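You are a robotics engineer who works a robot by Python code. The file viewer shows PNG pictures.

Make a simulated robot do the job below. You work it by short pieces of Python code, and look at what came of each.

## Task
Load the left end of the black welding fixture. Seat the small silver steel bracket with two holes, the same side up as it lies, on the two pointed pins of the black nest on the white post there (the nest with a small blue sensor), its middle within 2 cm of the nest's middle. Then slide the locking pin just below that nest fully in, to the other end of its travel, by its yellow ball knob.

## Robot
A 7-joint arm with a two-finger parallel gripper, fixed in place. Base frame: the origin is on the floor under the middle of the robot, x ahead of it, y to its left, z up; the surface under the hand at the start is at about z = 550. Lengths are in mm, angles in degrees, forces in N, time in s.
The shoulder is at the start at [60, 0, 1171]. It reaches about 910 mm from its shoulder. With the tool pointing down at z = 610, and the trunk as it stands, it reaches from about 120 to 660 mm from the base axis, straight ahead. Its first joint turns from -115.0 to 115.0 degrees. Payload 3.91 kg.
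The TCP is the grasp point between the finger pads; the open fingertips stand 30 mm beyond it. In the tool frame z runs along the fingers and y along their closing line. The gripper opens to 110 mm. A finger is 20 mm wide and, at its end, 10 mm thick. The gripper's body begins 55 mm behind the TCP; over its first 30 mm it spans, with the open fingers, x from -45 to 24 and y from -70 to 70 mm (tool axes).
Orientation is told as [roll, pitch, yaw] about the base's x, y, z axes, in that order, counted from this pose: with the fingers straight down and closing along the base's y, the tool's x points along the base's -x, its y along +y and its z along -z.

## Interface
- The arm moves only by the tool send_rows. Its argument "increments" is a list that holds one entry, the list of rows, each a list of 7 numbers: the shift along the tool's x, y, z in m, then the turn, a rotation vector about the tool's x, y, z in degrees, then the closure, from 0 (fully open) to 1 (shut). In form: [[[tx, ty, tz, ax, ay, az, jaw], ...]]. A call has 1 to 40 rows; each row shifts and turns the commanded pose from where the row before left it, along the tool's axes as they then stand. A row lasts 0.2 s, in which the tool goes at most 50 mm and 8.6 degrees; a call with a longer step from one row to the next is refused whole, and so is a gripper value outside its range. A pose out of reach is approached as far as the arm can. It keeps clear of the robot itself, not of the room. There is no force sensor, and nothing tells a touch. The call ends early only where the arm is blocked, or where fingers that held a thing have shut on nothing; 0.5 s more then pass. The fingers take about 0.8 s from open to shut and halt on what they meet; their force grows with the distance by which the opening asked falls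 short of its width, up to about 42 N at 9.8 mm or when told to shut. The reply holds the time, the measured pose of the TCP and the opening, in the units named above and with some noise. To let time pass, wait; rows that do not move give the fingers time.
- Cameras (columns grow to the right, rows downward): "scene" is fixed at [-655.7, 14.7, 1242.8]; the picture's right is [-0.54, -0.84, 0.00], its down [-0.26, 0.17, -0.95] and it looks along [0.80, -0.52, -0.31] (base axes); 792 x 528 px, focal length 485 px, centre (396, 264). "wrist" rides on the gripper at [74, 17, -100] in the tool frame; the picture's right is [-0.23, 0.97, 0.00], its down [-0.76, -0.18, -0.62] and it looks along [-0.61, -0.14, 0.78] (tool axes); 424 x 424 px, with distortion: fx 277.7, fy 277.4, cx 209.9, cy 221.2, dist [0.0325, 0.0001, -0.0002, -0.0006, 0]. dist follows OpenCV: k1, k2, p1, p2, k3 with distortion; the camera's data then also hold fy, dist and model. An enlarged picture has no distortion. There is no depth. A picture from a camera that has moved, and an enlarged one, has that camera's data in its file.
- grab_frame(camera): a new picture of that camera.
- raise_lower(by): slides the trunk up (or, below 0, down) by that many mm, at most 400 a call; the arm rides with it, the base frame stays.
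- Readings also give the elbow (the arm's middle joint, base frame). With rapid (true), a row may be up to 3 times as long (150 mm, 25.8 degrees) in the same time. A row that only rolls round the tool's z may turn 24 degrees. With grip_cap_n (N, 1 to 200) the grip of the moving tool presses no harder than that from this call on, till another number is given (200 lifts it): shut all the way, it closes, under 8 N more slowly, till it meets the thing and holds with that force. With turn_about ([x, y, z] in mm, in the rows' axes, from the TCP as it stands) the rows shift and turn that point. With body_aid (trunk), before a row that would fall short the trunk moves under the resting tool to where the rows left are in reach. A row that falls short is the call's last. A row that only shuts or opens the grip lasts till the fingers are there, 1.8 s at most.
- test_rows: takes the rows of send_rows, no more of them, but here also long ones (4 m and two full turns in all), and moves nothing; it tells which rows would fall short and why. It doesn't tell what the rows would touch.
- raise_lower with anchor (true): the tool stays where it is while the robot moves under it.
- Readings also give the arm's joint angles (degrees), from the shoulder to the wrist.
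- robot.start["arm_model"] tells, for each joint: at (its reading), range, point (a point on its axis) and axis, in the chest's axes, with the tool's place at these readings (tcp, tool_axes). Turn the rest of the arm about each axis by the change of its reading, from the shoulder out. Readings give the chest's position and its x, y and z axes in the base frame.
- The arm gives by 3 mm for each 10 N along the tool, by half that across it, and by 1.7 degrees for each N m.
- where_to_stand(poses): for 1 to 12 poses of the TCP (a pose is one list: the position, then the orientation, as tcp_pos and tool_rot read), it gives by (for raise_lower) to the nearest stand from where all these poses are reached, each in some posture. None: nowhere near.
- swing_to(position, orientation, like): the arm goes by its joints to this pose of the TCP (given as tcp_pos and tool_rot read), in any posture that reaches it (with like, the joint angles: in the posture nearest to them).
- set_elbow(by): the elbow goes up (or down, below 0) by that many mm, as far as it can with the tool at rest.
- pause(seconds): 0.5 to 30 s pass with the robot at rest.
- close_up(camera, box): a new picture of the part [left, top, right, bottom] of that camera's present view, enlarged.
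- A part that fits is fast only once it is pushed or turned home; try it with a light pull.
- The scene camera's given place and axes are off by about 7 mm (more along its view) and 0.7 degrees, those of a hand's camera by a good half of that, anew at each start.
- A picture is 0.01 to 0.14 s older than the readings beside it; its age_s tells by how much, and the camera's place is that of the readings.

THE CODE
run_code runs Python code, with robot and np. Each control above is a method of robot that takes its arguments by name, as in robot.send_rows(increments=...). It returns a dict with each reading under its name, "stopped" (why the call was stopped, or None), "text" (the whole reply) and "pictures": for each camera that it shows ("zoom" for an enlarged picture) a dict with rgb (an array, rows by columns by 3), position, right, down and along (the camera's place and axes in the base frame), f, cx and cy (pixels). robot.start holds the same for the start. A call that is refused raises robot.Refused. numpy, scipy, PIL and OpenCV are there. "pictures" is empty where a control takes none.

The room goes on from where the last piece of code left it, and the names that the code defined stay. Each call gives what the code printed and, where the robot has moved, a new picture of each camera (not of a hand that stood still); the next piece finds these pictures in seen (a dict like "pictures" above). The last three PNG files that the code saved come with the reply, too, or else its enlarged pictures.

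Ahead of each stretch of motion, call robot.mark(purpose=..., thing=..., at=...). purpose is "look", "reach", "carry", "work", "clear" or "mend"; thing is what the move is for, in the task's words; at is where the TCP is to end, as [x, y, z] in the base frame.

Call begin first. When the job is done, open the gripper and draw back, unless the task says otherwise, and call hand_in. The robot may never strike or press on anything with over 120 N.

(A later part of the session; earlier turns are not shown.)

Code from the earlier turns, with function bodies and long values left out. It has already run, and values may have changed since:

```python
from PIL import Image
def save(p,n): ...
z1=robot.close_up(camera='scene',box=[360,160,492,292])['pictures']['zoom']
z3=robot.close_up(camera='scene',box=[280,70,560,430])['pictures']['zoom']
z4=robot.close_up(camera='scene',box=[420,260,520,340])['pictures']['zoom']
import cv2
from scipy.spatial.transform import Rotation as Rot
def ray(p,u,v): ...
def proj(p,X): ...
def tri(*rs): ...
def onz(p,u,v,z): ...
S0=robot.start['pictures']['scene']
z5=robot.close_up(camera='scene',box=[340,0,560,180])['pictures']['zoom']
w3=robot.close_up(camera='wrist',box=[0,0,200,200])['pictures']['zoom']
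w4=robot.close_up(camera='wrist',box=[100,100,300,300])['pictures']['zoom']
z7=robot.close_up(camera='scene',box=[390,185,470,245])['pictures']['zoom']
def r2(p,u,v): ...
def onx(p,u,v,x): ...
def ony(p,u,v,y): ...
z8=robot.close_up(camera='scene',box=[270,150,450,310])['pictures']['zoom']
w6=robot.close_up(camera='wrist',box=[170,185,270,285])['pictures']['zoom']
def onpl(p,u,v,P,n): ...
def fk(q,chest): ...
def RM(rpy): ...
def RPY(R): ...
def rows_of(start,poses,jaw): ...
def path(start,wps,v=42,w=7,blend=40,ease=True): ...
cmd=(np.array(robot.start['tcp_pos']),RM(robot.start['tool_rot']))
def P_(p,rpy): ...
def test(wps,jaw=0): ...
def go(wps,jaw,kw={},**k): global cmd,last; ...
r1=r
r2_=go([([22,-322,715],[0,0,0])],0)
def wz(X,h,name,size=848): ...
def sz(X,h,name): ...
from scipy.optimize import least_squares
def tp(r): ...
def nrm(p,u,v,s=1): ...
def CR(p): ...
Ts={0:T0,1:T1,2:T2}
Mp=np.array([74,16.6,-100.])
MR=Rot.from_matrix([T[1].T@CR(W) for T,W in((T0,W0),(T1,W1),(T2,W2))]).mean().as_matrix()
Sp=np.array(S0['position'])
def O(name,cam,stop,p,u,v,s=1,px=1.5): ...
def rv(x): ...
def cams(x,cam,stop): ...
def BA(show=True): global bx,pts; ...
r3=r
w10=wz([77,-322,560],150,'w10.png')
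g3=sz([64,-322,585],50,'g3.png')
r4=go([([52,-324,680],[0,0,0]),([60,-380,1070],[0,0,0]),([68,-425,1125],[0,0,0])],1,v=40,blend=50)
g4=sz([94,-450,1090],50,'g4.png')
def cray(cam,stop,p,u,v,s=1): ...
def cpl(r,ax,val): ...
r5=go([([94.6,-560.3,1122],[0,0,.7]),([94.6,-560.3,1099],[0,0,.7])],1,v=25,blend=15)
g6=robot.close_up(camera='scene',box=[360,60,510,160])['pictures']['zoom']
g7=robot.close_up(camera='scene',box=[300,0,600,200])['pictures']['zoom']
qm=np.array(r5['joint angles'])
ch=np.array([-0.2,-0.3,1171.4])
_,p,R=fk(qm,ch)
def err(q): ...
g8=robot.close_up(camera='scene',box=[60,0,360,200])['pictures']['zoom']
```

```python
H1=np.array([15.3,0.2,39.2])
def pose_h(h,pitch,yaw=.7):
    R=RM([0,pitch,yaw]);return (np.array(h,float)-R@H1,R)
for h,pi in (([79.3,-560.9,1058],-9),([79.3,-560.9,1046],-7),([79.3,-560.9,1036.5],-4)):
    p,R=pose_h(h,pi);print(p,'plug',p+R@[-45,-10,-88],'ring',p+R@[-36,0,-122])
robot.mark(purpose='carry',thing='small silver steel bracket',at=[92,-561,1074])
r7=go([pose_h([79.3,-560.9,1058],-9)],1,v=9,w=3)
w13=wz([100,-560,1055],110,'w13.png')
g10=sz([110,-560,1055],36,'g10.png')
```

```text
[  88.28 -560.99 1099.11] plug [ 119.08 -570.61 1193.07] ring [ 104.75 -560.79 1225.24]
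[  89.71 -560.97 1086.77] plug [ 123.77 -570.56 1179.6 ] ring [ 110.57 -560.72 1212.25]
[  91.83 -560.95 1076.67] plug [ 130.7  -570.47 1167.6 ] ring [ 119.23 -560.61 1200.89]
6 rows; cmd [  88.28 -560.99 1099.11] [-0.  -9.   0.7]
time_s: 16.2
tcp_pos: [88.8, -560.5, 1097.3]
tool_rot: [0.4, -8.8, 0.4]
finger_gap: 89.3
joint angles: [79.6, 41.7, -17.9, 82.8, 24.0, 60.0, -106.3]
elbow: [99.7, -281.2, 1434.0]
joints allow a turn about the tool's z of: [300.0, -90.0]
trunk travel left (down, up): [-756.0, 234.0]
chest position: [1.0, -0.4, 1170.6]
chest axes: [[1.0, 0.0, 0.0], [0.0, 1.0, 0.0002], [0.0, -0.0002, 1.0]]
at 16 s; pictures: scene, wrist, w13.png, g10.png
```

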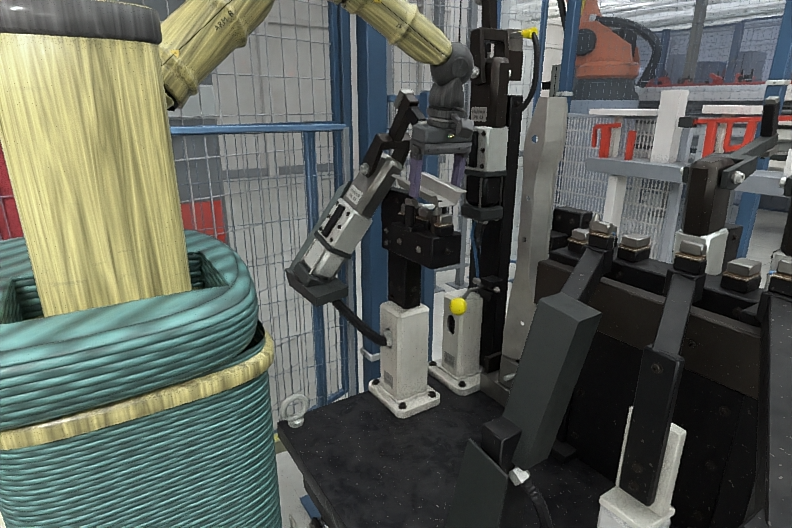

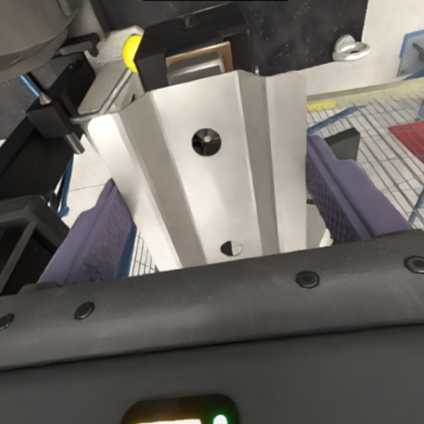

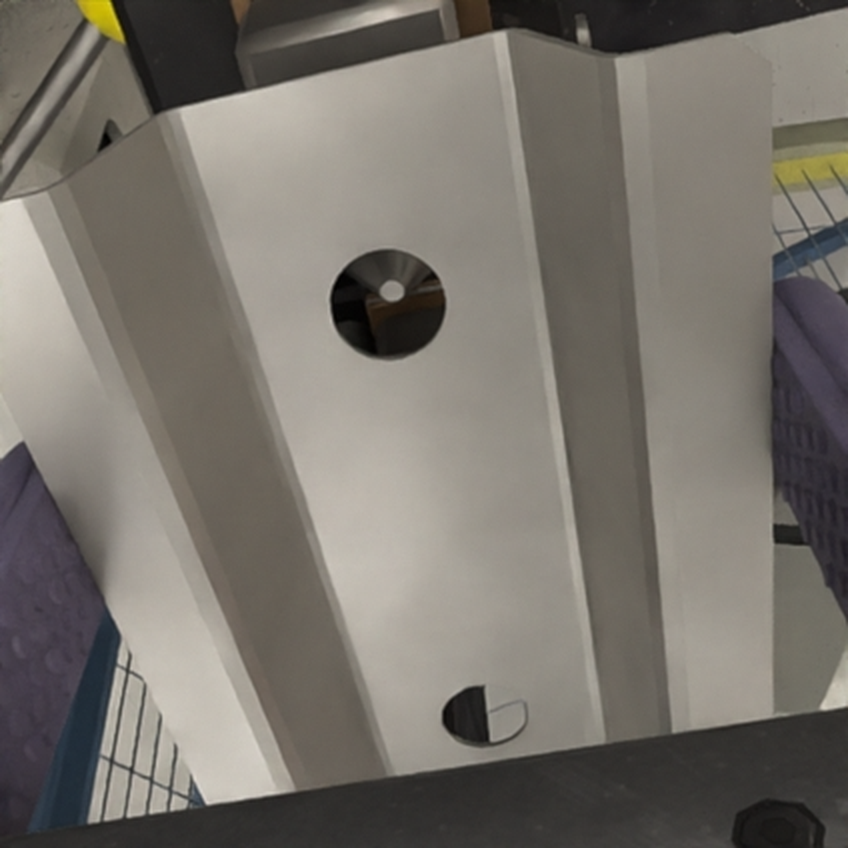

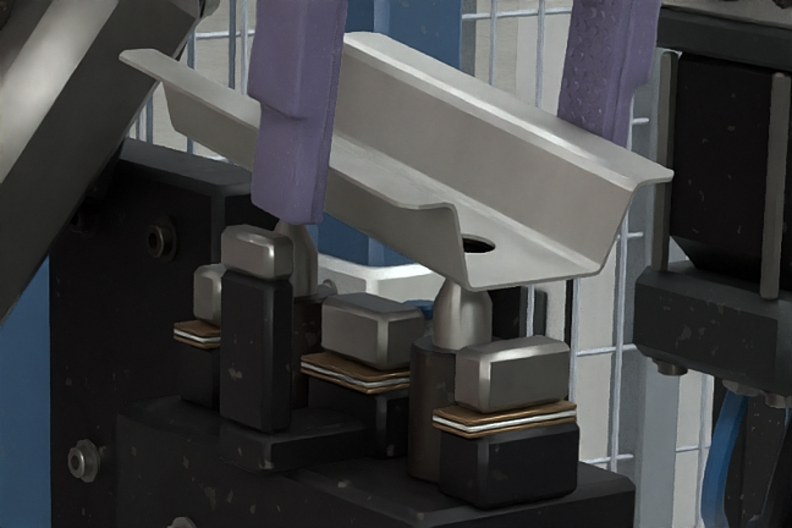

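```python
Ts[7]=tp(r7)
O('p1','w',7,w13,392,290,2,px=.7);O('th1','w',7,w13,388,304,2,px=.7);O('th2','w',7,w13,485,715,2,px=.7);O('tf1','s',7,g10,673,174,px=2)
O('tf2','s',7,g10,119,55,px=2);O('tf2','s',4,g4,127,168,px=2);O('tf2','s',3,g3,197,185,px=2)
BA(False)
T=cams(bx,'w',7)[2]
for n in('th1','th2','tf1','tf2'):print(n,pts[n],T[0]+T[1]@pts[n])
print(pts['p1'],pts['p2'],T[0],pts['ball'],pts['ltip'])
```

```text
th1 [14.82  0.47 37.7 ] [  79.77 -560.32 1057.76]
th2 [-64.41  -0.69  37.56] [ 158.05 -560.94 1070.02]
tf1 [ 40.92 -44.28  14.71] [  50.81 -605.43 1076.18]
tf2 [-92.25  44.14  13.96] [ 181.59 -516.11 1097.91]
[  79.69 -559.65 1054.77] [ 159.82 -559.35 1054.57] [  88.65 -560.99 1097.29] [  97.   -638.54  810.29] [ 112.58 -780.12  810.99]
at 16 s; pictures: none, as the robot has not moved
```

```python
r8=go([pose_h([79.3,-560.2,1048],-7,1.2),pose_h([79.3,-560.2,1042],-4.5,1.2),pose_h([79.3,-560.2,1037],-3.5,1.2)],1,v=5,w=1.5,blend=2)
w14=wz([100,-560,1035],110,'w14.png')
g11=sz([110,-560,1045],36,'g11.png')
```

```text
6 rows; cmd [  92.18 -560.13 1077.06] [ 0.  -3.5  1.2]
time_s: 17.6
tcp_pos: [92.4, -560.1, 1075.7]
tool_rot: [0.0, -3.3, 0.6]
finger_gap: 89.3
joint angles: [75.7, 43.2, -20.2, 84.5, 20.6, 55.9, -103.3]
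elbow: [118.5, -285.4, 1430.1]
joints allow a turn about the tool's z of: [300.0, -100.0]
trunk travel left (down, up): [-756.0, 234.0]
chest position: [1.1, -0.4, 1170.6]
chest axes: [[1.0, 0.0, -0.0001], [0.0, 1.0, 0.0002], [0.0001, -0.0002, 1.0]]
at 18 s; pictures: scene, wrist, w14.png, g11.png
```

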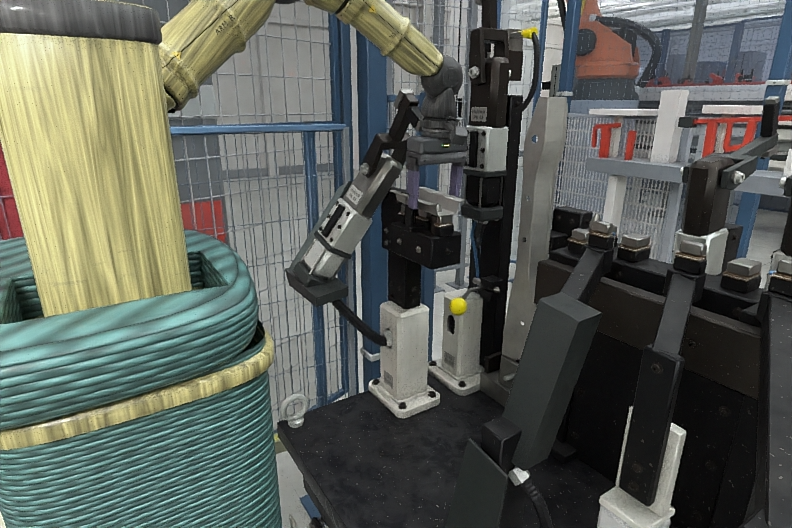

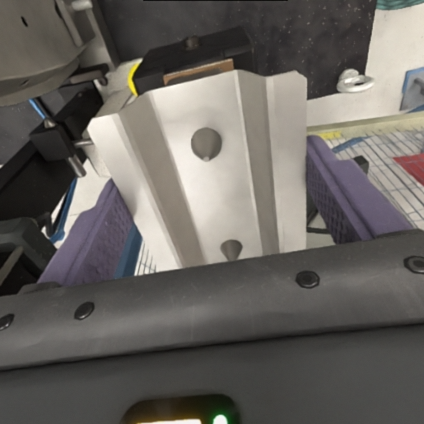

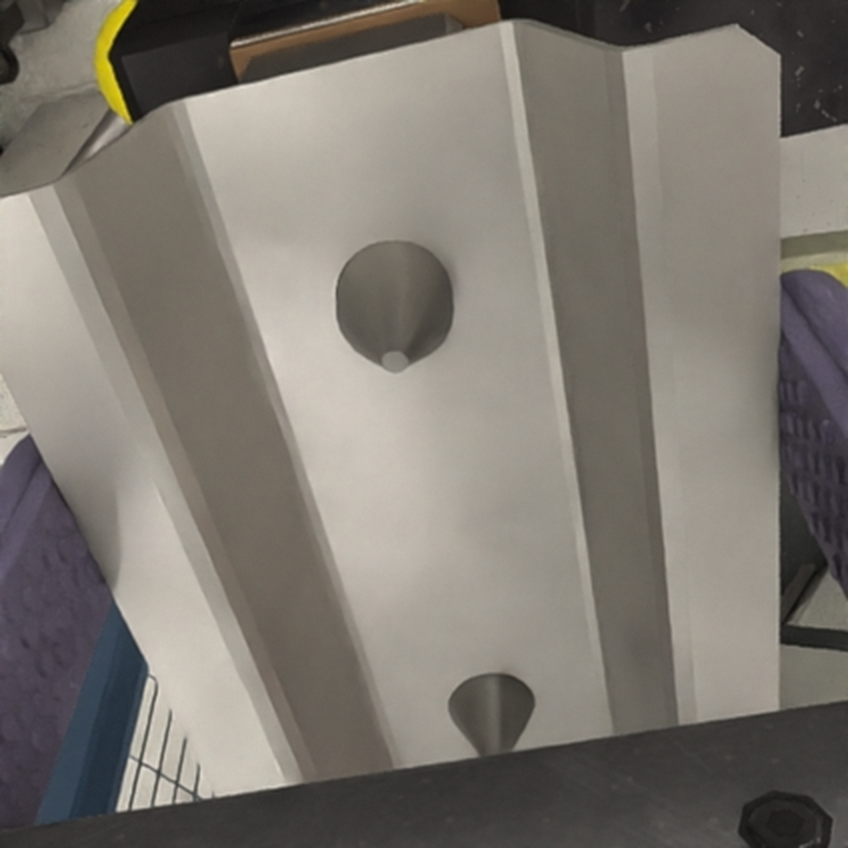

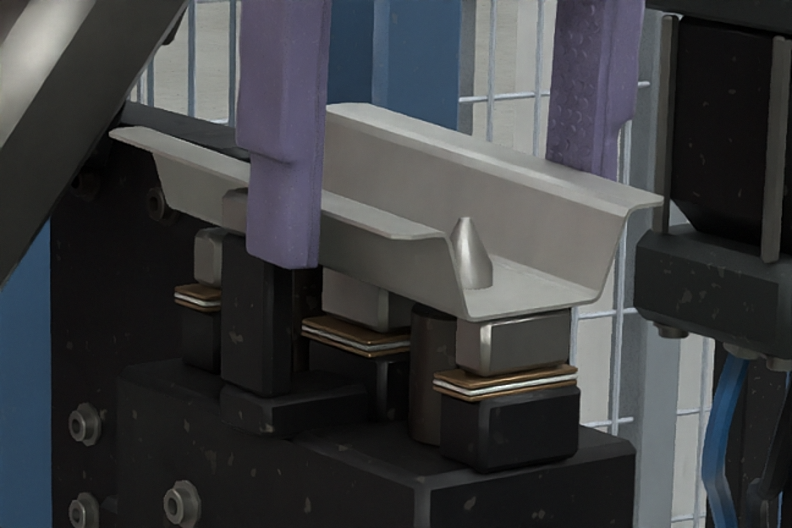

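```python
robot.mark(purpose='work',thing='small silver steel bracket',at=[94,-560,1073])
r9=go([([93.7,-560.1,1070.5],[0,-3,1.0])],1,v=3,w=1.5,ease=False)
w15=wz([100,-560,1035],110,'w15.png')
g12=sz([110,-560,1045],36,'g12.png')
```

```text
3 rows; cmd [  93.7 -560.1 1070.5] [-0. -3.  1.]
time_s: 18.4
tcp_pos: [92.5, -560.4, 1074.1]
tool_rot: [-0.2, -3.2, 0.8]
finger_gap: 89.3
joint angles: [75.5, 43.4, -20.2, 84.6, 20.5, 55.5, -103.2]
elbow: [122.1, -287.1, 1429.1]
joints allow a turn about the tool's z of: [300.0, -100.0]
trunk travel left (down, up): [-756.0, 234.0]
chest position: [1.0, -0.3, 1169.7]
chest axes: [[1.0, 0.0, 0.0001], [0.0, 1.0, -0.0004], [-0.0001, 0.0004, 1.0]]
at 18 s; pictures: scene, wrist, w15.png, g12.png
```

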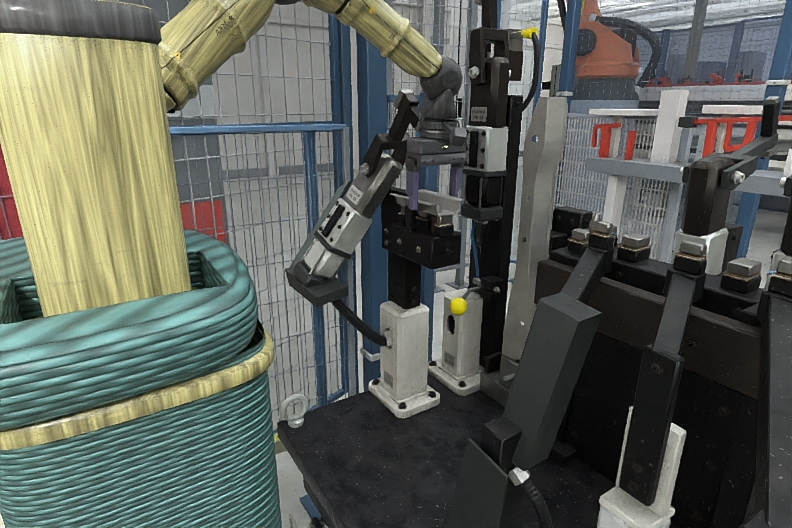

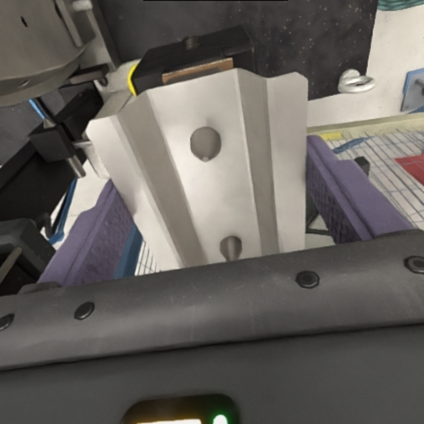

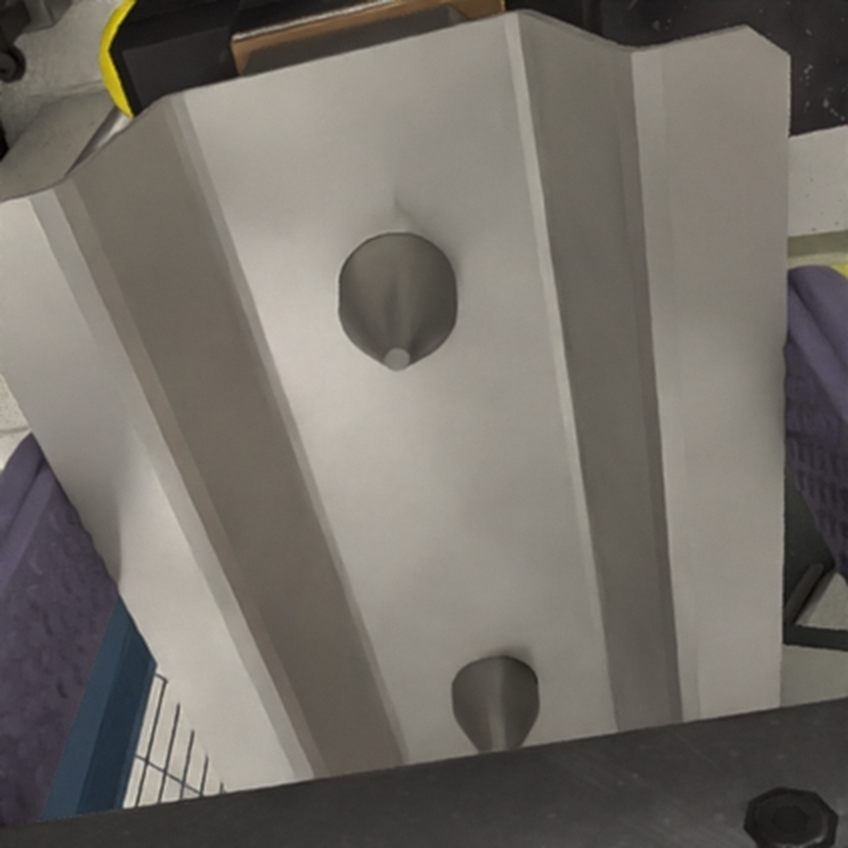

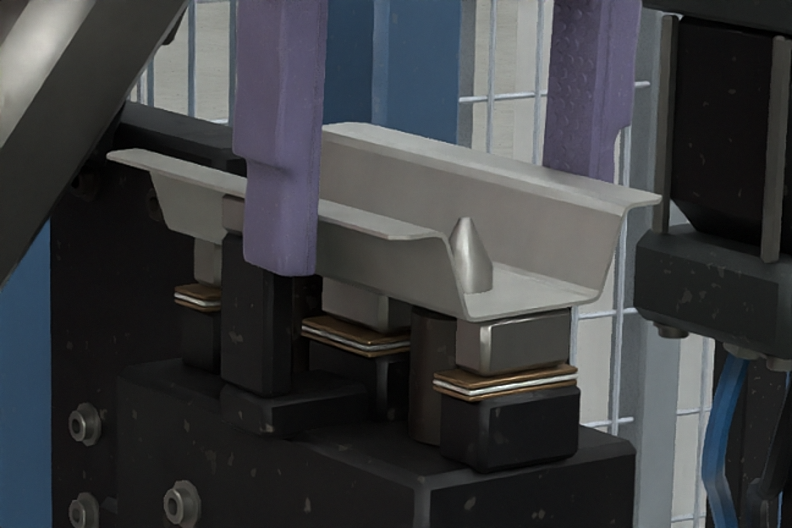

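```python
Ts[9]=tp(r9);O('p1','w',9,w15,398,357,2,px=.7)
print(cpl(cray('s',0,g12,107,153),1,-514.8),cpl(cray('s',0,g12,662,199),1,-604.8))
w16=robot.close_up(camera='wrist',box=[0,0,210,210])['pictures']['zoom']; Image.fromarray(w16['rgb']).resize((848,848),Image.LANCZOS).save('w16.png')
z9=robot.close_up(camera='scene',box=[430,230,700,410])['pictures']['zoom']; save(z9,'z9.png')
z10=robot.close_up(camera='scene',box=[420,348,690,528])['pictures']['zoom']; save(z10,'z10.png')
BA(False)
```

```text
[ 186.21 -514.8  1059.95] [  53.14 -604.8  1059.27]
at 18 s; pictures: w16.png, z9.png, z10.png
```

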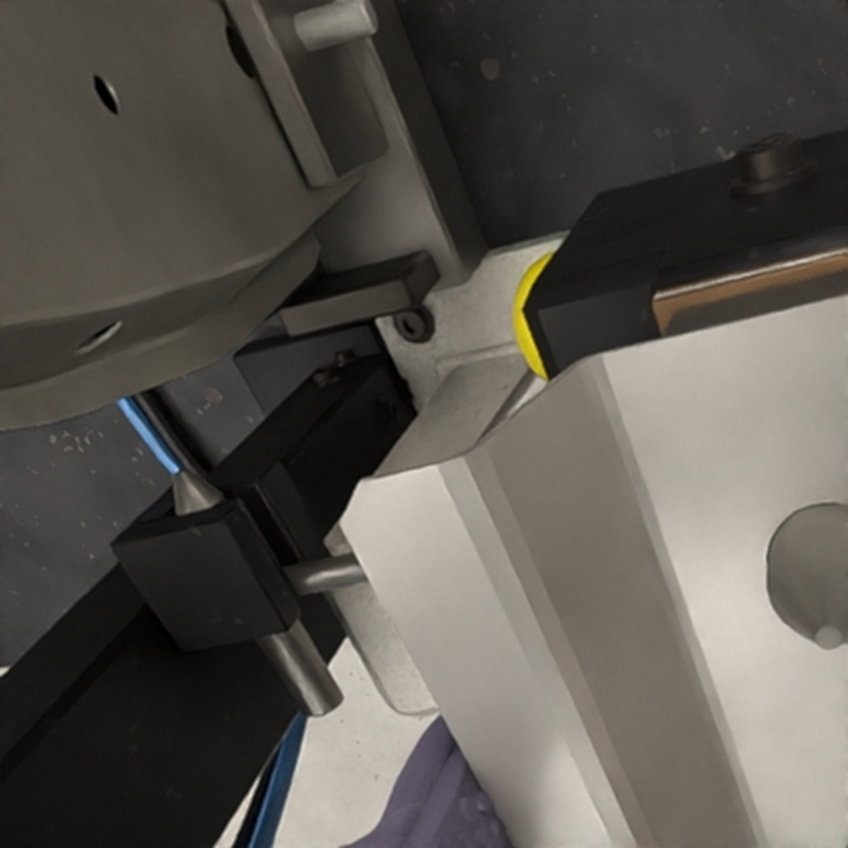

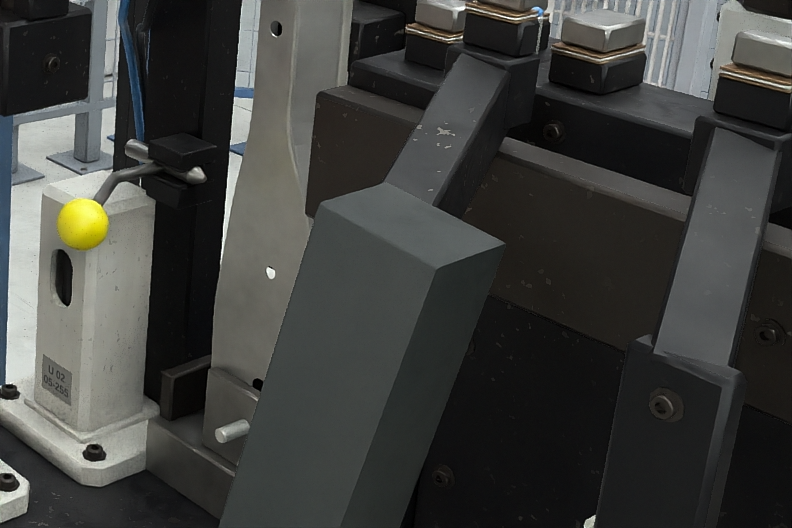

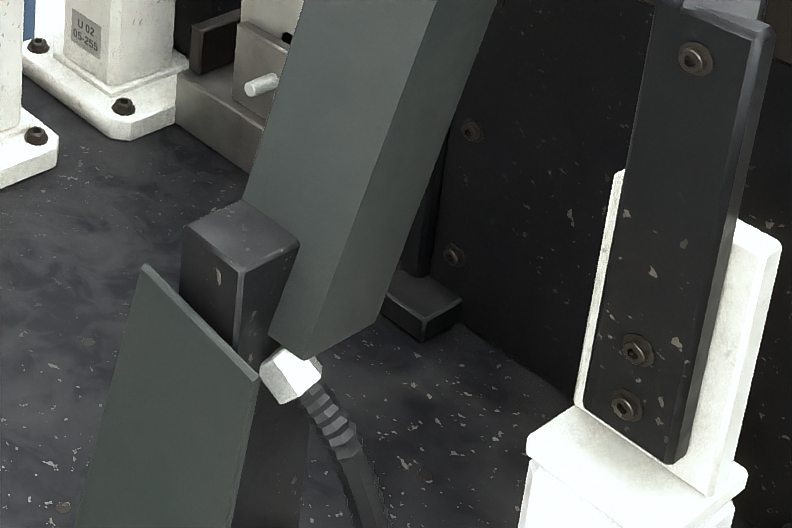

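```python
S=lambda p,u,v:cray('s',0,p,u,v)
print('tip',tri(S(z4,594,206),cray('w',9,w16,181,473,2)))
print('rear',tri(S(z4,424,134),cray('w',9,w16,322,705,2)))
print('block near +y',tri(S(z4,541,152),cray('w',9,w16,229,519,2)))
print('block far +y',tri(S(z4,466,121),cray('w',9,w16,287,628,2)))
print('block near -y',tri(S(z4,620,131),cray('w',9,w16,111,545,2)))
print('handle root',tri(S(z4,488,180),cray('w',9,w16,292,581,2)))
print('bend',cpl(S(z4,392,200),2,810))
print('ball',pts['ball'],118/z4['f']*((pts['ball']-Sp)@S0['along']))
print('gray holes',tri(S(z4,740,415),cray('w',9,w16,106,94,2)),tri(S(z9,276,29),cray('w',0,w3,108,745,2)))
print('peg',tri(S(z9,220,436),cray('w',9,w16,368,15,2)))
print('beam',tri(S(z9,318,92),cray('w',0,w3,122,385,2)),tri(S(z9,306,212),cray('w',0,w3,232,330,2)))
for y in(-620,-640,-665): print('strut top',cpl(S(z9,462,55),1,y),cpl(S(z9,508,72),1,y))
for x in(-200,-230,-260): print('strut',cpl(S(z9,321,202),0,x),cpl(S(z9,385,182),0,x),cpl(S(z10,185,228),0,x),cpl(S(z10,143,264),0,x))
print('post1 top',tri(S(z3,375,366),cray('w',0,w4,331,280,2)),cpl(S(z3,409,350),1,-600))
print('nest -y corner top',tri(S(z1,537,293),cray('w',9,w16,527,312,2)),'bottom',tri(S(z1,531,415),cray('w',9,w16,601,191,2)))
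for y in (-530,-540):print('column',cpl(S(z8,552,380),1,y))
for y in (-590,-580):print('column',cpl(S(z8,597,400),1,y))
print('vclamp base',tri(S(g12,636,240),cray('w',9,seen['wrist'],45,197)))
```

```text
tip (array([ 111.36, -780.01,  810.96]), [0.4, 0.4])
rear (array([ 200.46, -779.74,  811.19]), [0.9, 0.9])
block near +y (array([ 121.26, -760.73,  832.51]), [1.0, 1.0])
block far +y (array([ 159.69, -761.91,  832.61]), [0.5, 0.5])
block near -y (array([ 121.06, -800.56,  832.72]), [0.4, 0.4])
handle root (array([ 152.66, -766.2 ,  810.43]), [0.9, 0.9])
bend [ 157.3  -724.67  810.  ]
ball [  96.38 -638.85  810.13] 39.522054214689604
gray holes (array([  18.92, -761.69,  769.52]), [0.1, 0.1]) (array([  33.92, -762.06,  959.31]), [0.6, 0.6])
peg (array([  19.74, -722.43,  639.05]), [0.1, 0.1])
beam (array([ -92.45, -663.64,  963.33]), [1.2, 1.2]) (array([ -92.6 , -661.24,  882.38]), [0.3, 0.3])
strut top [-218.62 -620.   1025.92] [-246.17 -620.   1023.83]
strut top [-204.85 -640.   1019.21] [-233.28 -640.   1017.06]
strut top [-187.65 -665.   1010.83] [-217.15 -665.   1008.6 ]
strut [-200.   -543.47  953.48] [-200.   -593.96  953.78] [-200.   -442.46  764.03] [-200.   -413.99  753.45]
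strut [-230.   -506.68  972.26] [-230.   -553.85  972.54] [-230.   -412.3   795.26] [-230.   -385.7   785.37]
strut [-260.   -469.88  991.04] [-260.   -513.74  991.3 ] [-260.   -382.14  826.49] [-260.   -357.41  817.29]
post1 top (array([ 158.04, -534.28,  781.36]), [5.0, 5.0]) [ 152.27 -600.    793.55]
nest -y corner top (array([  52.51, -599.2 ,  992.99]), [0.3, 0.3]) bottom (array([  49.6 , -596.58,  930.64]), [0.2, 0.2])
column [ 138.77 -530.    914.55]
column [ 153.32 -540.    908.61]
column [ 171.94 -590.    879.9 ]
column [ 158.29 -580.    885.83]
vclamp base (array([  95.99, -647.92, 1039.33]), [11.0, 11.0])
at 18 s; pictures: none, as the robot has not moved
```

```python
boxes={'nest':([49,-600,930],[220,-520,1036]),'brk':([49,-605,1034],[190,-515,1061]),'post1':([148,-603,550],[232,-518,797]),'col':([153,-592,790],[250,-528,1050]),
'post2':([143,-775,550],[228,-688,795]),'pillar':([-70,-820,600],[85,-745,1300]),'beam':([-900,-800,550],[-90,-660,1050]),
'strutU':([-300,-680,760],[-180,-500,1050]),'strutL':([-300,-600,550],[-180,-380,830]),'vclamp':([96,-780,1000],[230,-660,1500]),'ctip':([128,-571,1184],[200,-550,1265]),'table':([-900,-900,500],[300,-270,550])}
def boxpts(lo,hi,n=6):
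    g=np.stack(np.meshgrid(*[np.linspace(a,b,n) for a,b in zip(lo,hi)]),-1).reshape(-1,3);return g
def hand(gap):
    th=np.linspace(0,6.28,24)
    cyl=np.array([[r*np.cos(t),r*np.sin(t),-z] for z,r in[(105,33),(120,37),(135,37),(150,37),(165,37),(185,44),(205,48),(225,44),(245,25)] for t in th])
    return {'fing':np.vstack([boxpts([-10,gap/2,-55],[10,gap/2+15,30]),boxpts([-10,-gap/2-15,-55],[10,-gap/2,30])]),'body':np.vstack([boxpts([-26,-72,-102],[26,72,-55],9),boxpts([-46,-25,-95],[-24,25,-65])]),'cam':boxpts([50,-3,-128],[98,37,-85]),'wrist':cyl}
def clear(poses,gaps):
    best={}
    for i,((p,R),g) in enumerate(zip(poses,gaps)):
        for hn,H in hand(g).items():
            X=p+H@R.T
            for bn,(lo,hi) in boxes.items():
                d=np.linalg.norm(np.maximum(0,np.maximum(np.array(lo)-X,X-np.array(hi))),axis=1).min()
                if d<best.get(bn,(1e9,))[0]:best[bn]=(round(float(d),1),hn,i)
    return {k:v for k,v in best.items() if v[0]<70}
ball=np.array([96.3,-638.8,810.1])
for pi,ya in[(-55,-45),(-62,-45),(-65,-40),(-65,-50),(-70,-45)]:
    R=RM([0,pi,ya]);G=ball-10*R[:,2]
    ps=path((G-110*R[:,2],R),[(G,R),(G+[-45,0,0],R)],v=10,blend=0)
    print(pi,ya,clear(ps,[66]*len(ps)))
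RK=RM([0,-62,-45]);GK=ball-10*RK[:,2]
wp=[([10,-558,1084],RM([0,-10,0])),([-25,-545,985],RM([0,-38,-22])),(GK-135*RK[:,2],RK),(GK-70*RK[:,2],RK)]
ps=path(cmd,wp,v=10,w=1.7,blend=30);print(len(ps),clear(ps,[110]*len(ps)));print(clear(ps[8:],np.linspace(110,66,len(ps)-8)))
print(robot.test_rows(increments=[rows_of(cmd,path(cmd,wp+[(GK,RK),(GK+[-45,0,0],RK)]),0)])['text'])
```

```text
-55 -45 {'nest': (0.0, 'body', 5), 'post1': (14.8, 'fing', 10), 'col': (25.2, 'fing', 10), 'post2': (57.9, 'fing', 11), 'pillar': (56.6, 'fing', 11), 'beam': (42.9, 'body', 16), 'strutU': (55.0, 'wrist', 0)}
-62 -45 {'nest': (15.1, 'body', 5), 'post1': (14.5, 'fing', 10), 'col': (25.2, 'fing', 10), 'post2': (58.4, 'fing', 11), 'pillar': (56.5, 'fing', 16), 'beam': (42.9, 'body', 16), 'strutU': (50.2, 'wrist', 16)}
-65 -40 {'nest': (26.1, 'body', 5), 'post1': (13.7, 'fing', 11), 'col': (24.3, 'fing', 10), 'post2': (55.3, 'fing', 11), 'pillar': (55.1, 'fing', 16), 'beam': (35.1, 'body', 16), 'strutU': (25.1, 'wrist', 0), 'strutL': (61.3, 'wrist', 16)}
-65 -50 {'nest': (17.0, 'body', 6), 'post1': (14.6, 'fing', 10), 'col': (25.5, 'fing', 9), 'post2': (56.2, 'fing', 11), 'pillar': (58.2, 'fing', 11), 'beam': (49.9, 'body', 16), 'strutU': (59.0, 'wrist', 16)}
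-70 -45 {'nest': (33.3, 'body', 5), 'post1': (14.3, 'fing', 10), 'col': (25.2, 'fing', 10), 'post2': (59.3, 'fing', 11), 'pillar': (56.6, 'fing', 16), 'beam': (42.9, 'body', 16), 'strutU': (42.5, 'wrist', 16), 'strutL': (55.5, 'wrist', 16)}
57 {'nest': (9.8, 'fing', 38), 'brk': (8.7, 'fing', 5), 'post1': (46.0, 'fing', 56), 'col': (35.1, 'fing', 56), 'beam': (55.5, 'body', 21), 'strutU': (12.7, 'wrist', 38), 'vclamp': (28.2, 'body', 0), 'ctip': (6.6, 'wrist', 0)}
{'nest': (9.9, 'fing', 30), 'brk': (18.5, 'fing', 0), 'post1': (59.2, 'fing', 48), 'col': (50.7, 'fing', 48), 'beam': (55.5, 'body', 13), 'strutU': (12.7, 'wrist', 30), 'vclamp': (69.6, 'body', 0)}
every row is in reach
at 18 s; pictures: scene, wrist
```

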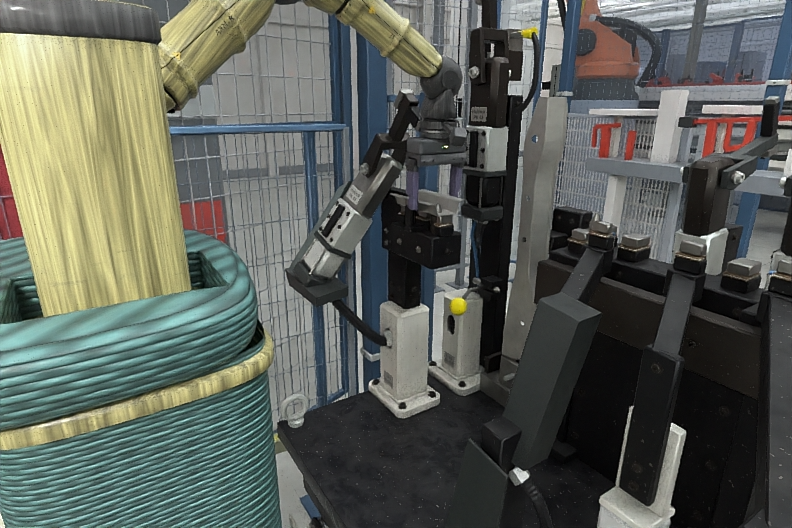

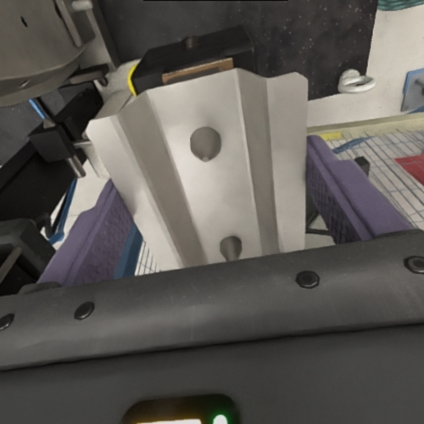

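```python
RK=RM([0,-65,-45]);GK=ball-10*RK[:,2]
wp=[([0,-560,1082],RM([0,-8,0])),([-32,-535,970],RM([0,-26,-22])),([-15,-535,850],RM([0,-54,-45])),(GK-65*RK[:,2],RK)]
ps=path(cmd,wp+[(GK,RK),(GK+[-45,0,0],RK)],v=10,w=1.7,blend=30);n=len(ps)
gaps=np.interp(np.arange(n),[0,12,35],[110,110,64]);print(n,clear(ps,gaps));print(clear(ps[10:],gaps[10:]))
q=np.array(r9['joint angles'])
for i,(p,R) in enumerate(ps):
    def e(d):
        _,pp,RR=fk(q+d,ch);return np.r_[pp-p,5*Rot.from_matrix(RR@R.T).as_rotvec(degrees=True),.1*d]
    q=q+least_squares(e,np.zeros(7)).x
    if i%10==0 or i==n-1: J=fk(q,ch)[0];print(i,q,J[3],J[5])
print(robot.test_rows(increments=[rows_of(cmd,path(cmd,wp+[(GK,RK),(GK+[-45,0,0],RK)]),0)])['text'])
```

```text
68 {'nest': (15.5, 'fing', 0), 'brk': (9.7, 'fing', 0), 'post1': (21.5, 'fing', 61), 'col': (27.5, 'fing', 60), 'post2': (65.3, 'fing', 64), 'pillar': (57.2, 'fing', 67), 'beam': (42.9, 'body', 67), 'strutU': (18.5, 'wrist', 36), 'strutL': (55.8, 'cam', 46), 'vclamp': (28.0, 'body', 0), 'ctip': (6.2, 'wrist', 0)}
{'nest': (22.2, 'body', 48), 'brk': (34.0, 'fing', 0), 'post1': (21.5, 'fing', 51), 'col': (27.5, 'fing', 50), 'post2': (65.3, 'fing', 54), 'pillar': (57.2, 'fing', 57), 'beam': (42.9, 'body', 57), 'strutU': (18.5, 'wrist', 26), 'strutL': (55.8, 'cam', 36)}
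0 [  76.15   43.75  -19.92   84.82   20.74   55.12 -104.  ] [ 117.77 -288.85 1427.92] [  77.   -560.2  1275.77]
10 [  88.85   43.93  -17.32   83.98   25.03   57.52 -114.66] [  54.53 -295.74 1426.6 ] [ -31.34 -556.33 1274.4 ]
20 [  98.67   47.43  -11.08   91.65   38.92   48.44 -119.93] [   5.79 -306.63 1407.38] [ -88.02 -523.39 1200.84]
30 [ 110.51   53.2    -0.33   97.76   56.03   39.2  -132.05] [ -57.3  -312.61 1374.35] [-123.47 -484.28 1120.2 ]
40 [ 124.06   62.94   14.68  101.77   79.06   31.53 -155.91] [-135.38 -305.92 1316.11] [-133.38 -444.42 1034.58]
50 [ 128.84   74.95   22.5    99.39   98.36   35.38 -176.22] [-169.99 -308.56 1239.14] [-115.29 -431.93  955.9 ]
60 [ 121.66   84.26   26.97   86.13  100.83   36.6  -175.44] [-130.41 -341.13 1177.32] [ -56.3  -487.38  909.81]
67 [ 121.78   85.77   24.39   79.67   93.33   38.62 -166.53] [-132.41 -340.02 1166.28] [ -86.45 -500.93  900.88]
every row is in reach
at 18 s; pictures: scene, wrist
```

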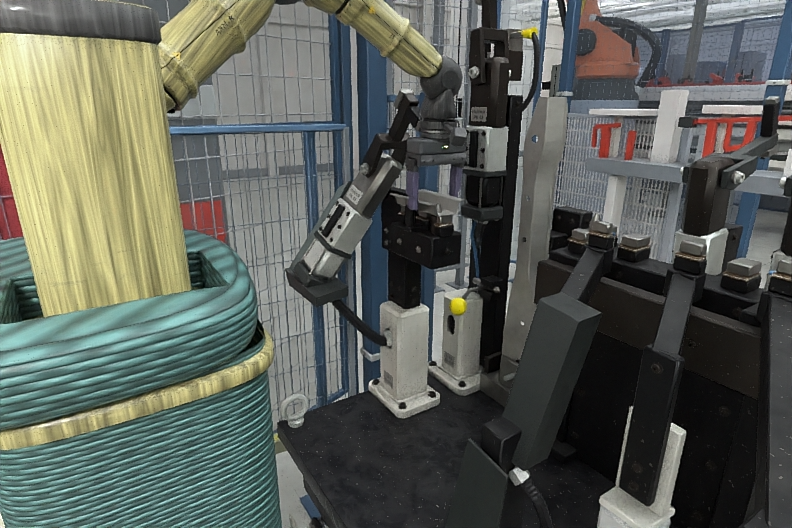

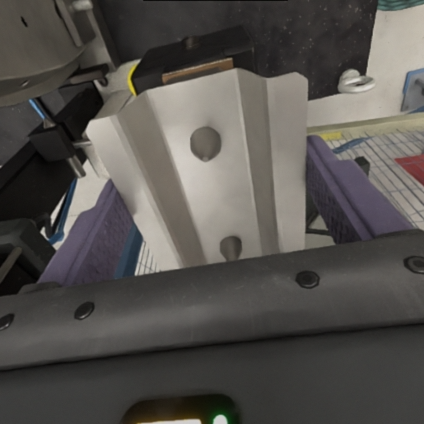

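```python
robot.mark(purpose='clear',thing='small silver steel bracket',at=[0,-560,1082])
ps=path(cmd,[wp[0]],v=28)
r10=robot.send_rows(increments=[[[0,0,0,0,0,0,0]]+rows_of(cmd,ps,0)]);cmd=ps[-1];print(r10['text'])
w17=wz([110,-560,1040],110,'w17.png')
g13=sz([110,-560,1045],36,'g13.png')
```

```text
time_s: 20.3
tcp_pos: [-0.3, -559.2, 1079.6]
tool_rot: [0.0, -7.9, 0.1]
finger_gap: 110.1
joint angles: [88.7, 43.5, -17.1, 82.9, 22.9, 58.7, -114.2]
elbow: [55.5, -295.0, 1426.2]
joints allow a turn about the tool's z of: [310.0, -80.0]
trunk travel left (down, up): [-756.0, 234.0]
chest position: [0.3, -0.3, 1169.5]
chest axes: [[1.0, 0.0, 0.0], [0.0, 1.0, 0.0001], [0.0, -0.0001, 1.0]]
at 20 s; pictures: scene, wrist, w17.png, g13.png
```

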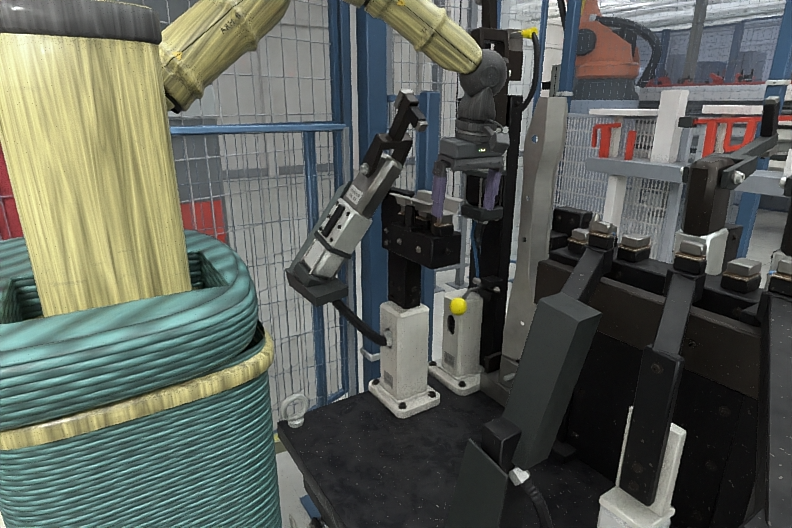

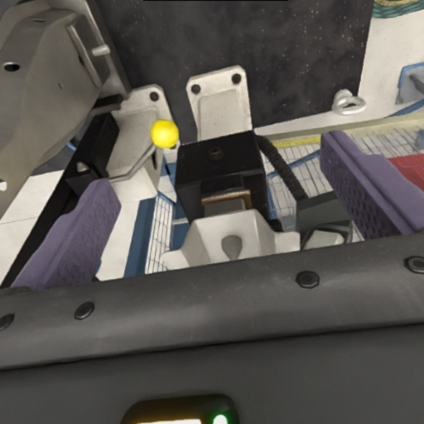

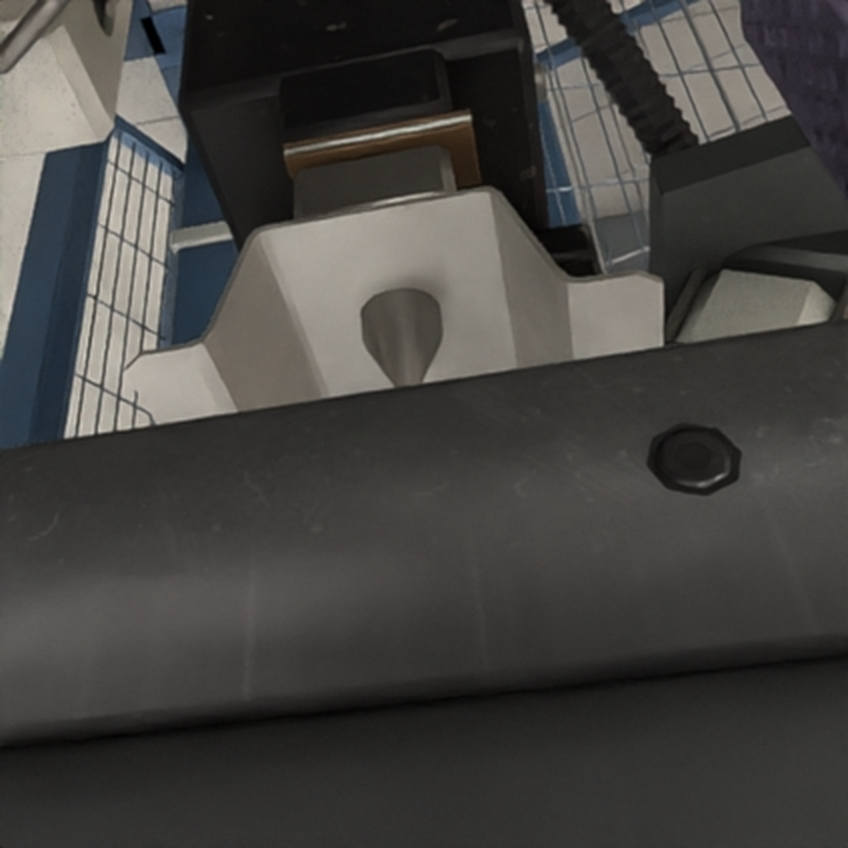

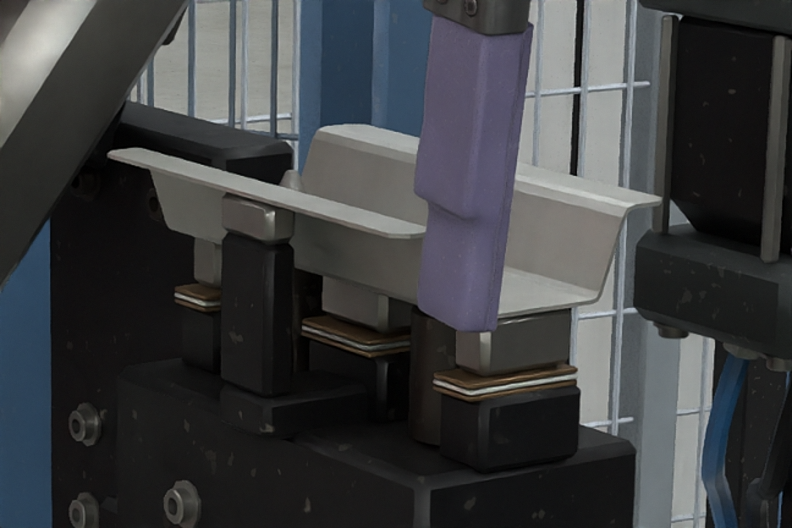

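```python
Ts[10]=tp(r10)
def ballc(p):
    h=cv2.cvtColor(p['rgb'],cv2.COLOR_RGB2HSV);m=((h[...,0]>20)&(h[...,0]<38)&(h[...,1]>130)&(h[...,2]>70)).astype(np.uint8)
    cs,_=cv2.findContours(m,cv2.RETR_EXTERNAL,cv2.CHAIN_APPROX_NONE);c=max(cs,key=cv2.contourArea);return cv2.fitEllipse(cv2.convexHull(c))
w18=wz(ball,40,'w18.png',424);e_=ballc(w18);print(e_);O('ball','w',10,w18,*e_[0]);BA(False);print(pts['ball'])
robot.mark(purpose='reach',thing='yellow ball knob of the locking pin',at=list(map(float,GK.round())))
r11=go(wp[1:3],(0,.42),v=32,w=6,blend=30)
```

```text
((213.765869140625, 203.99282836914062), (148.88514709472656, 157.61834716796875), 153.5652313232422)
[  97.56 -639.63  809.61]
12 rows; cmd [ -15. -535.  850.] [ -0. -54. -45.]
time_s: 23.2
tcp_pos: [-17.2, -532.4, 849.6]
tool_rot: [0.1, -53.6, -45.4]
finger_gap: 64.0
joint angles: [106.9, 69.9, -10.4, 102.5, 108.2, 59.9, -166.8]
elbow: [-57.7, -360.5, 1269.3]
joints allow a turn about the tool's z of: [340.0, -50.0]
trunk travel left (down, up): [-756.0, 234.0]
chest position: [0.2, 0.2, 1171.9]
chest axes: [[1.0, 0.0, 0.0], [0.0, 1.0, 0.0001], [0.0, -0.0001, 1.0]]
at 23 s; pictures: scene, wrist, w18.png
```

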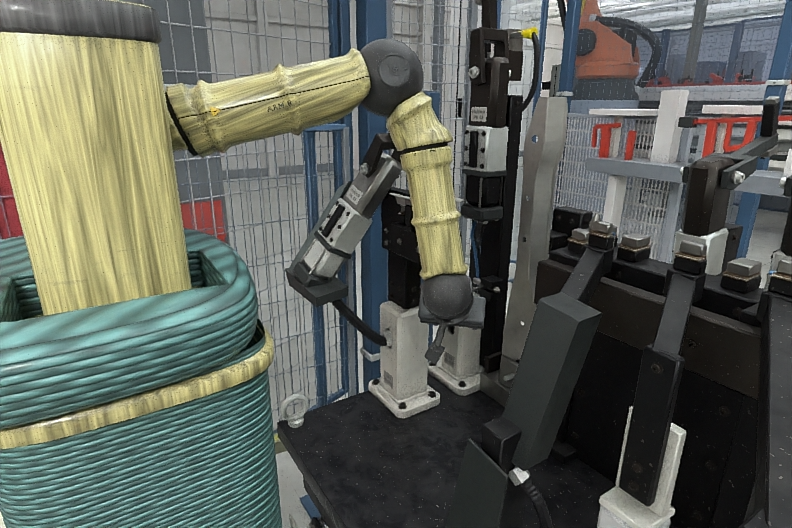

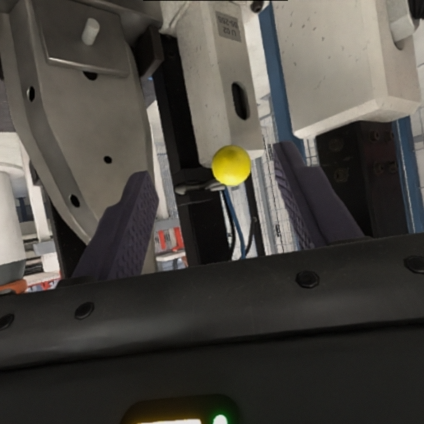

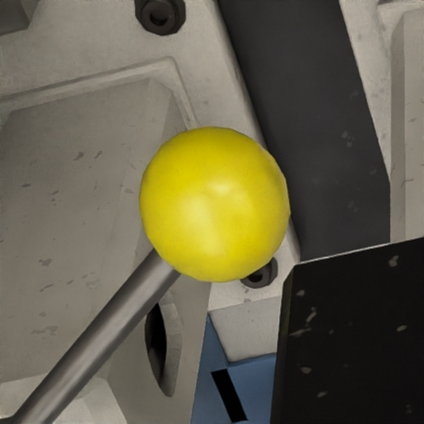

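```python
Ts[11]=tp(r11)
w19=wz([120,-700,810],50,'w19.png');e_=ballc(w19);print(e_);O('ball','w',11,w19,*e_[0]);BA(False);print(pts['ball'])
ball=pts['ball'].copy();GK=ball-10*RK[:,2]
wk=[(GK-65*RK[:,2],RK),(GK,RK)]
ps=path(cmd,wk+[(GK+[-50,0,0],RK)],v=10,w=2,blend=15);print(clear(ps,[64]*len(ps)))
print(robot.test_rows(increments=[rows_of(cmd,ps,.42)])['text'])
```

```text
((297.55499267578125, 150.6522216796875), (167.57273864746094, 171.4892120361328), 15.694953918457031)
[  98.13 -639.74  809.33]
{'nest': (21.6, 'body', 10), 'post1': (15.8, 'fing', 14), 'col': (25.7, 'fing', 13), 'post2': (60.2, 'fing', 16), 'pillar': (56.2, 'fing', 17), 'beam': (40.0, 'body', 21), 'strutU': (43.8, 'wrist', 21), 'strutL': (54.3, 'cam', 0)}
every row is in reach
at 23 s; pictures: scene, wrist, w19.png
```

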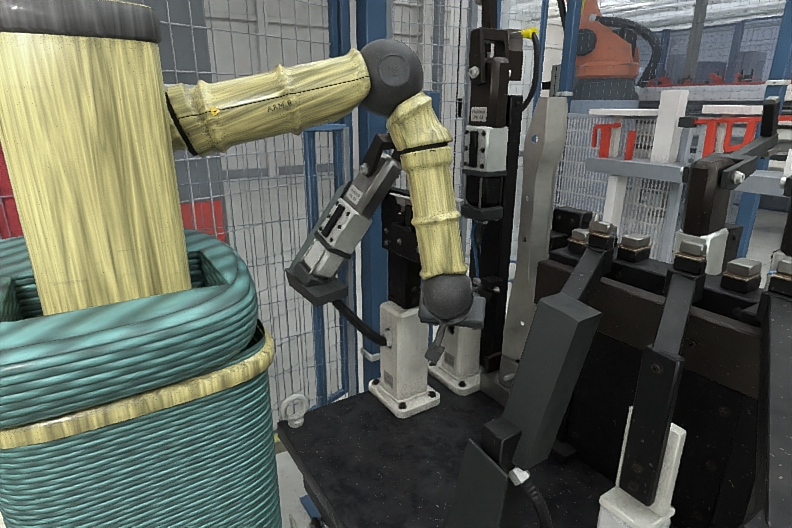

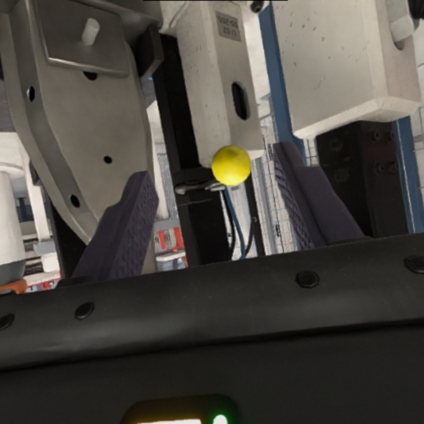

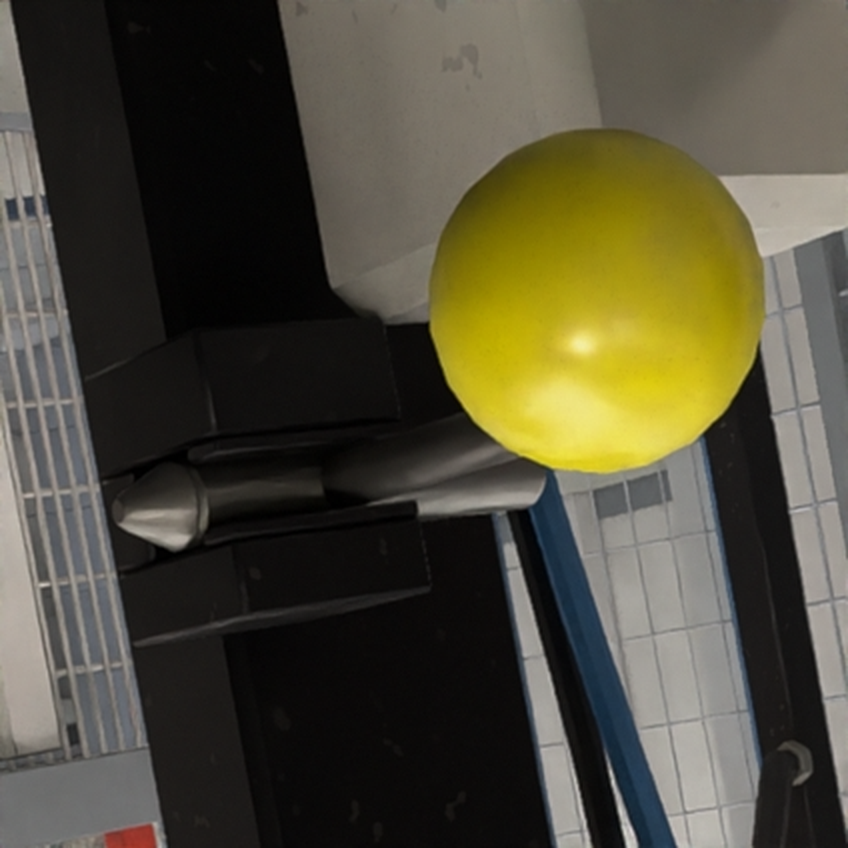

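```python
robot.mark(purpose='reach',thing='yellow ball knob of the locking pin',at=list(map(float,GK.round())))
r12=go(wk,(.43,.47),v=24,w=4,blend=15)
w20=wz([110,-680,810],120,'w20.png')
```

```text
8 rows; cmd [  91.72 -633.33  813.56] [ -0. -65. -45.]
time_s: 25.2
tcp_pos: [92.9, -631.4, 812.0]
tool_rot: [0.4, -64.8, -45.2]
finger_gap: 57.8
joint angles: [90.1, 83.5, -16.7, 82.6, 125.5, 68.7, -156.5]
elbow: [49.5, -388.4, 1177.7]
joints allow a turn about the tool's z of: [340.0, -50.0]
trunk travel left (down, up): [-756.0, 234.0]
chest position: [0.3, 0.1, 1172.2]
chest axes: [[1.0, 0.0, -0.0001], [0.0, 1.0, 0.0002], [0.0001, -0.0002, 1.0]]
at 25 s; pictures: scene, wrist, w20.png
```

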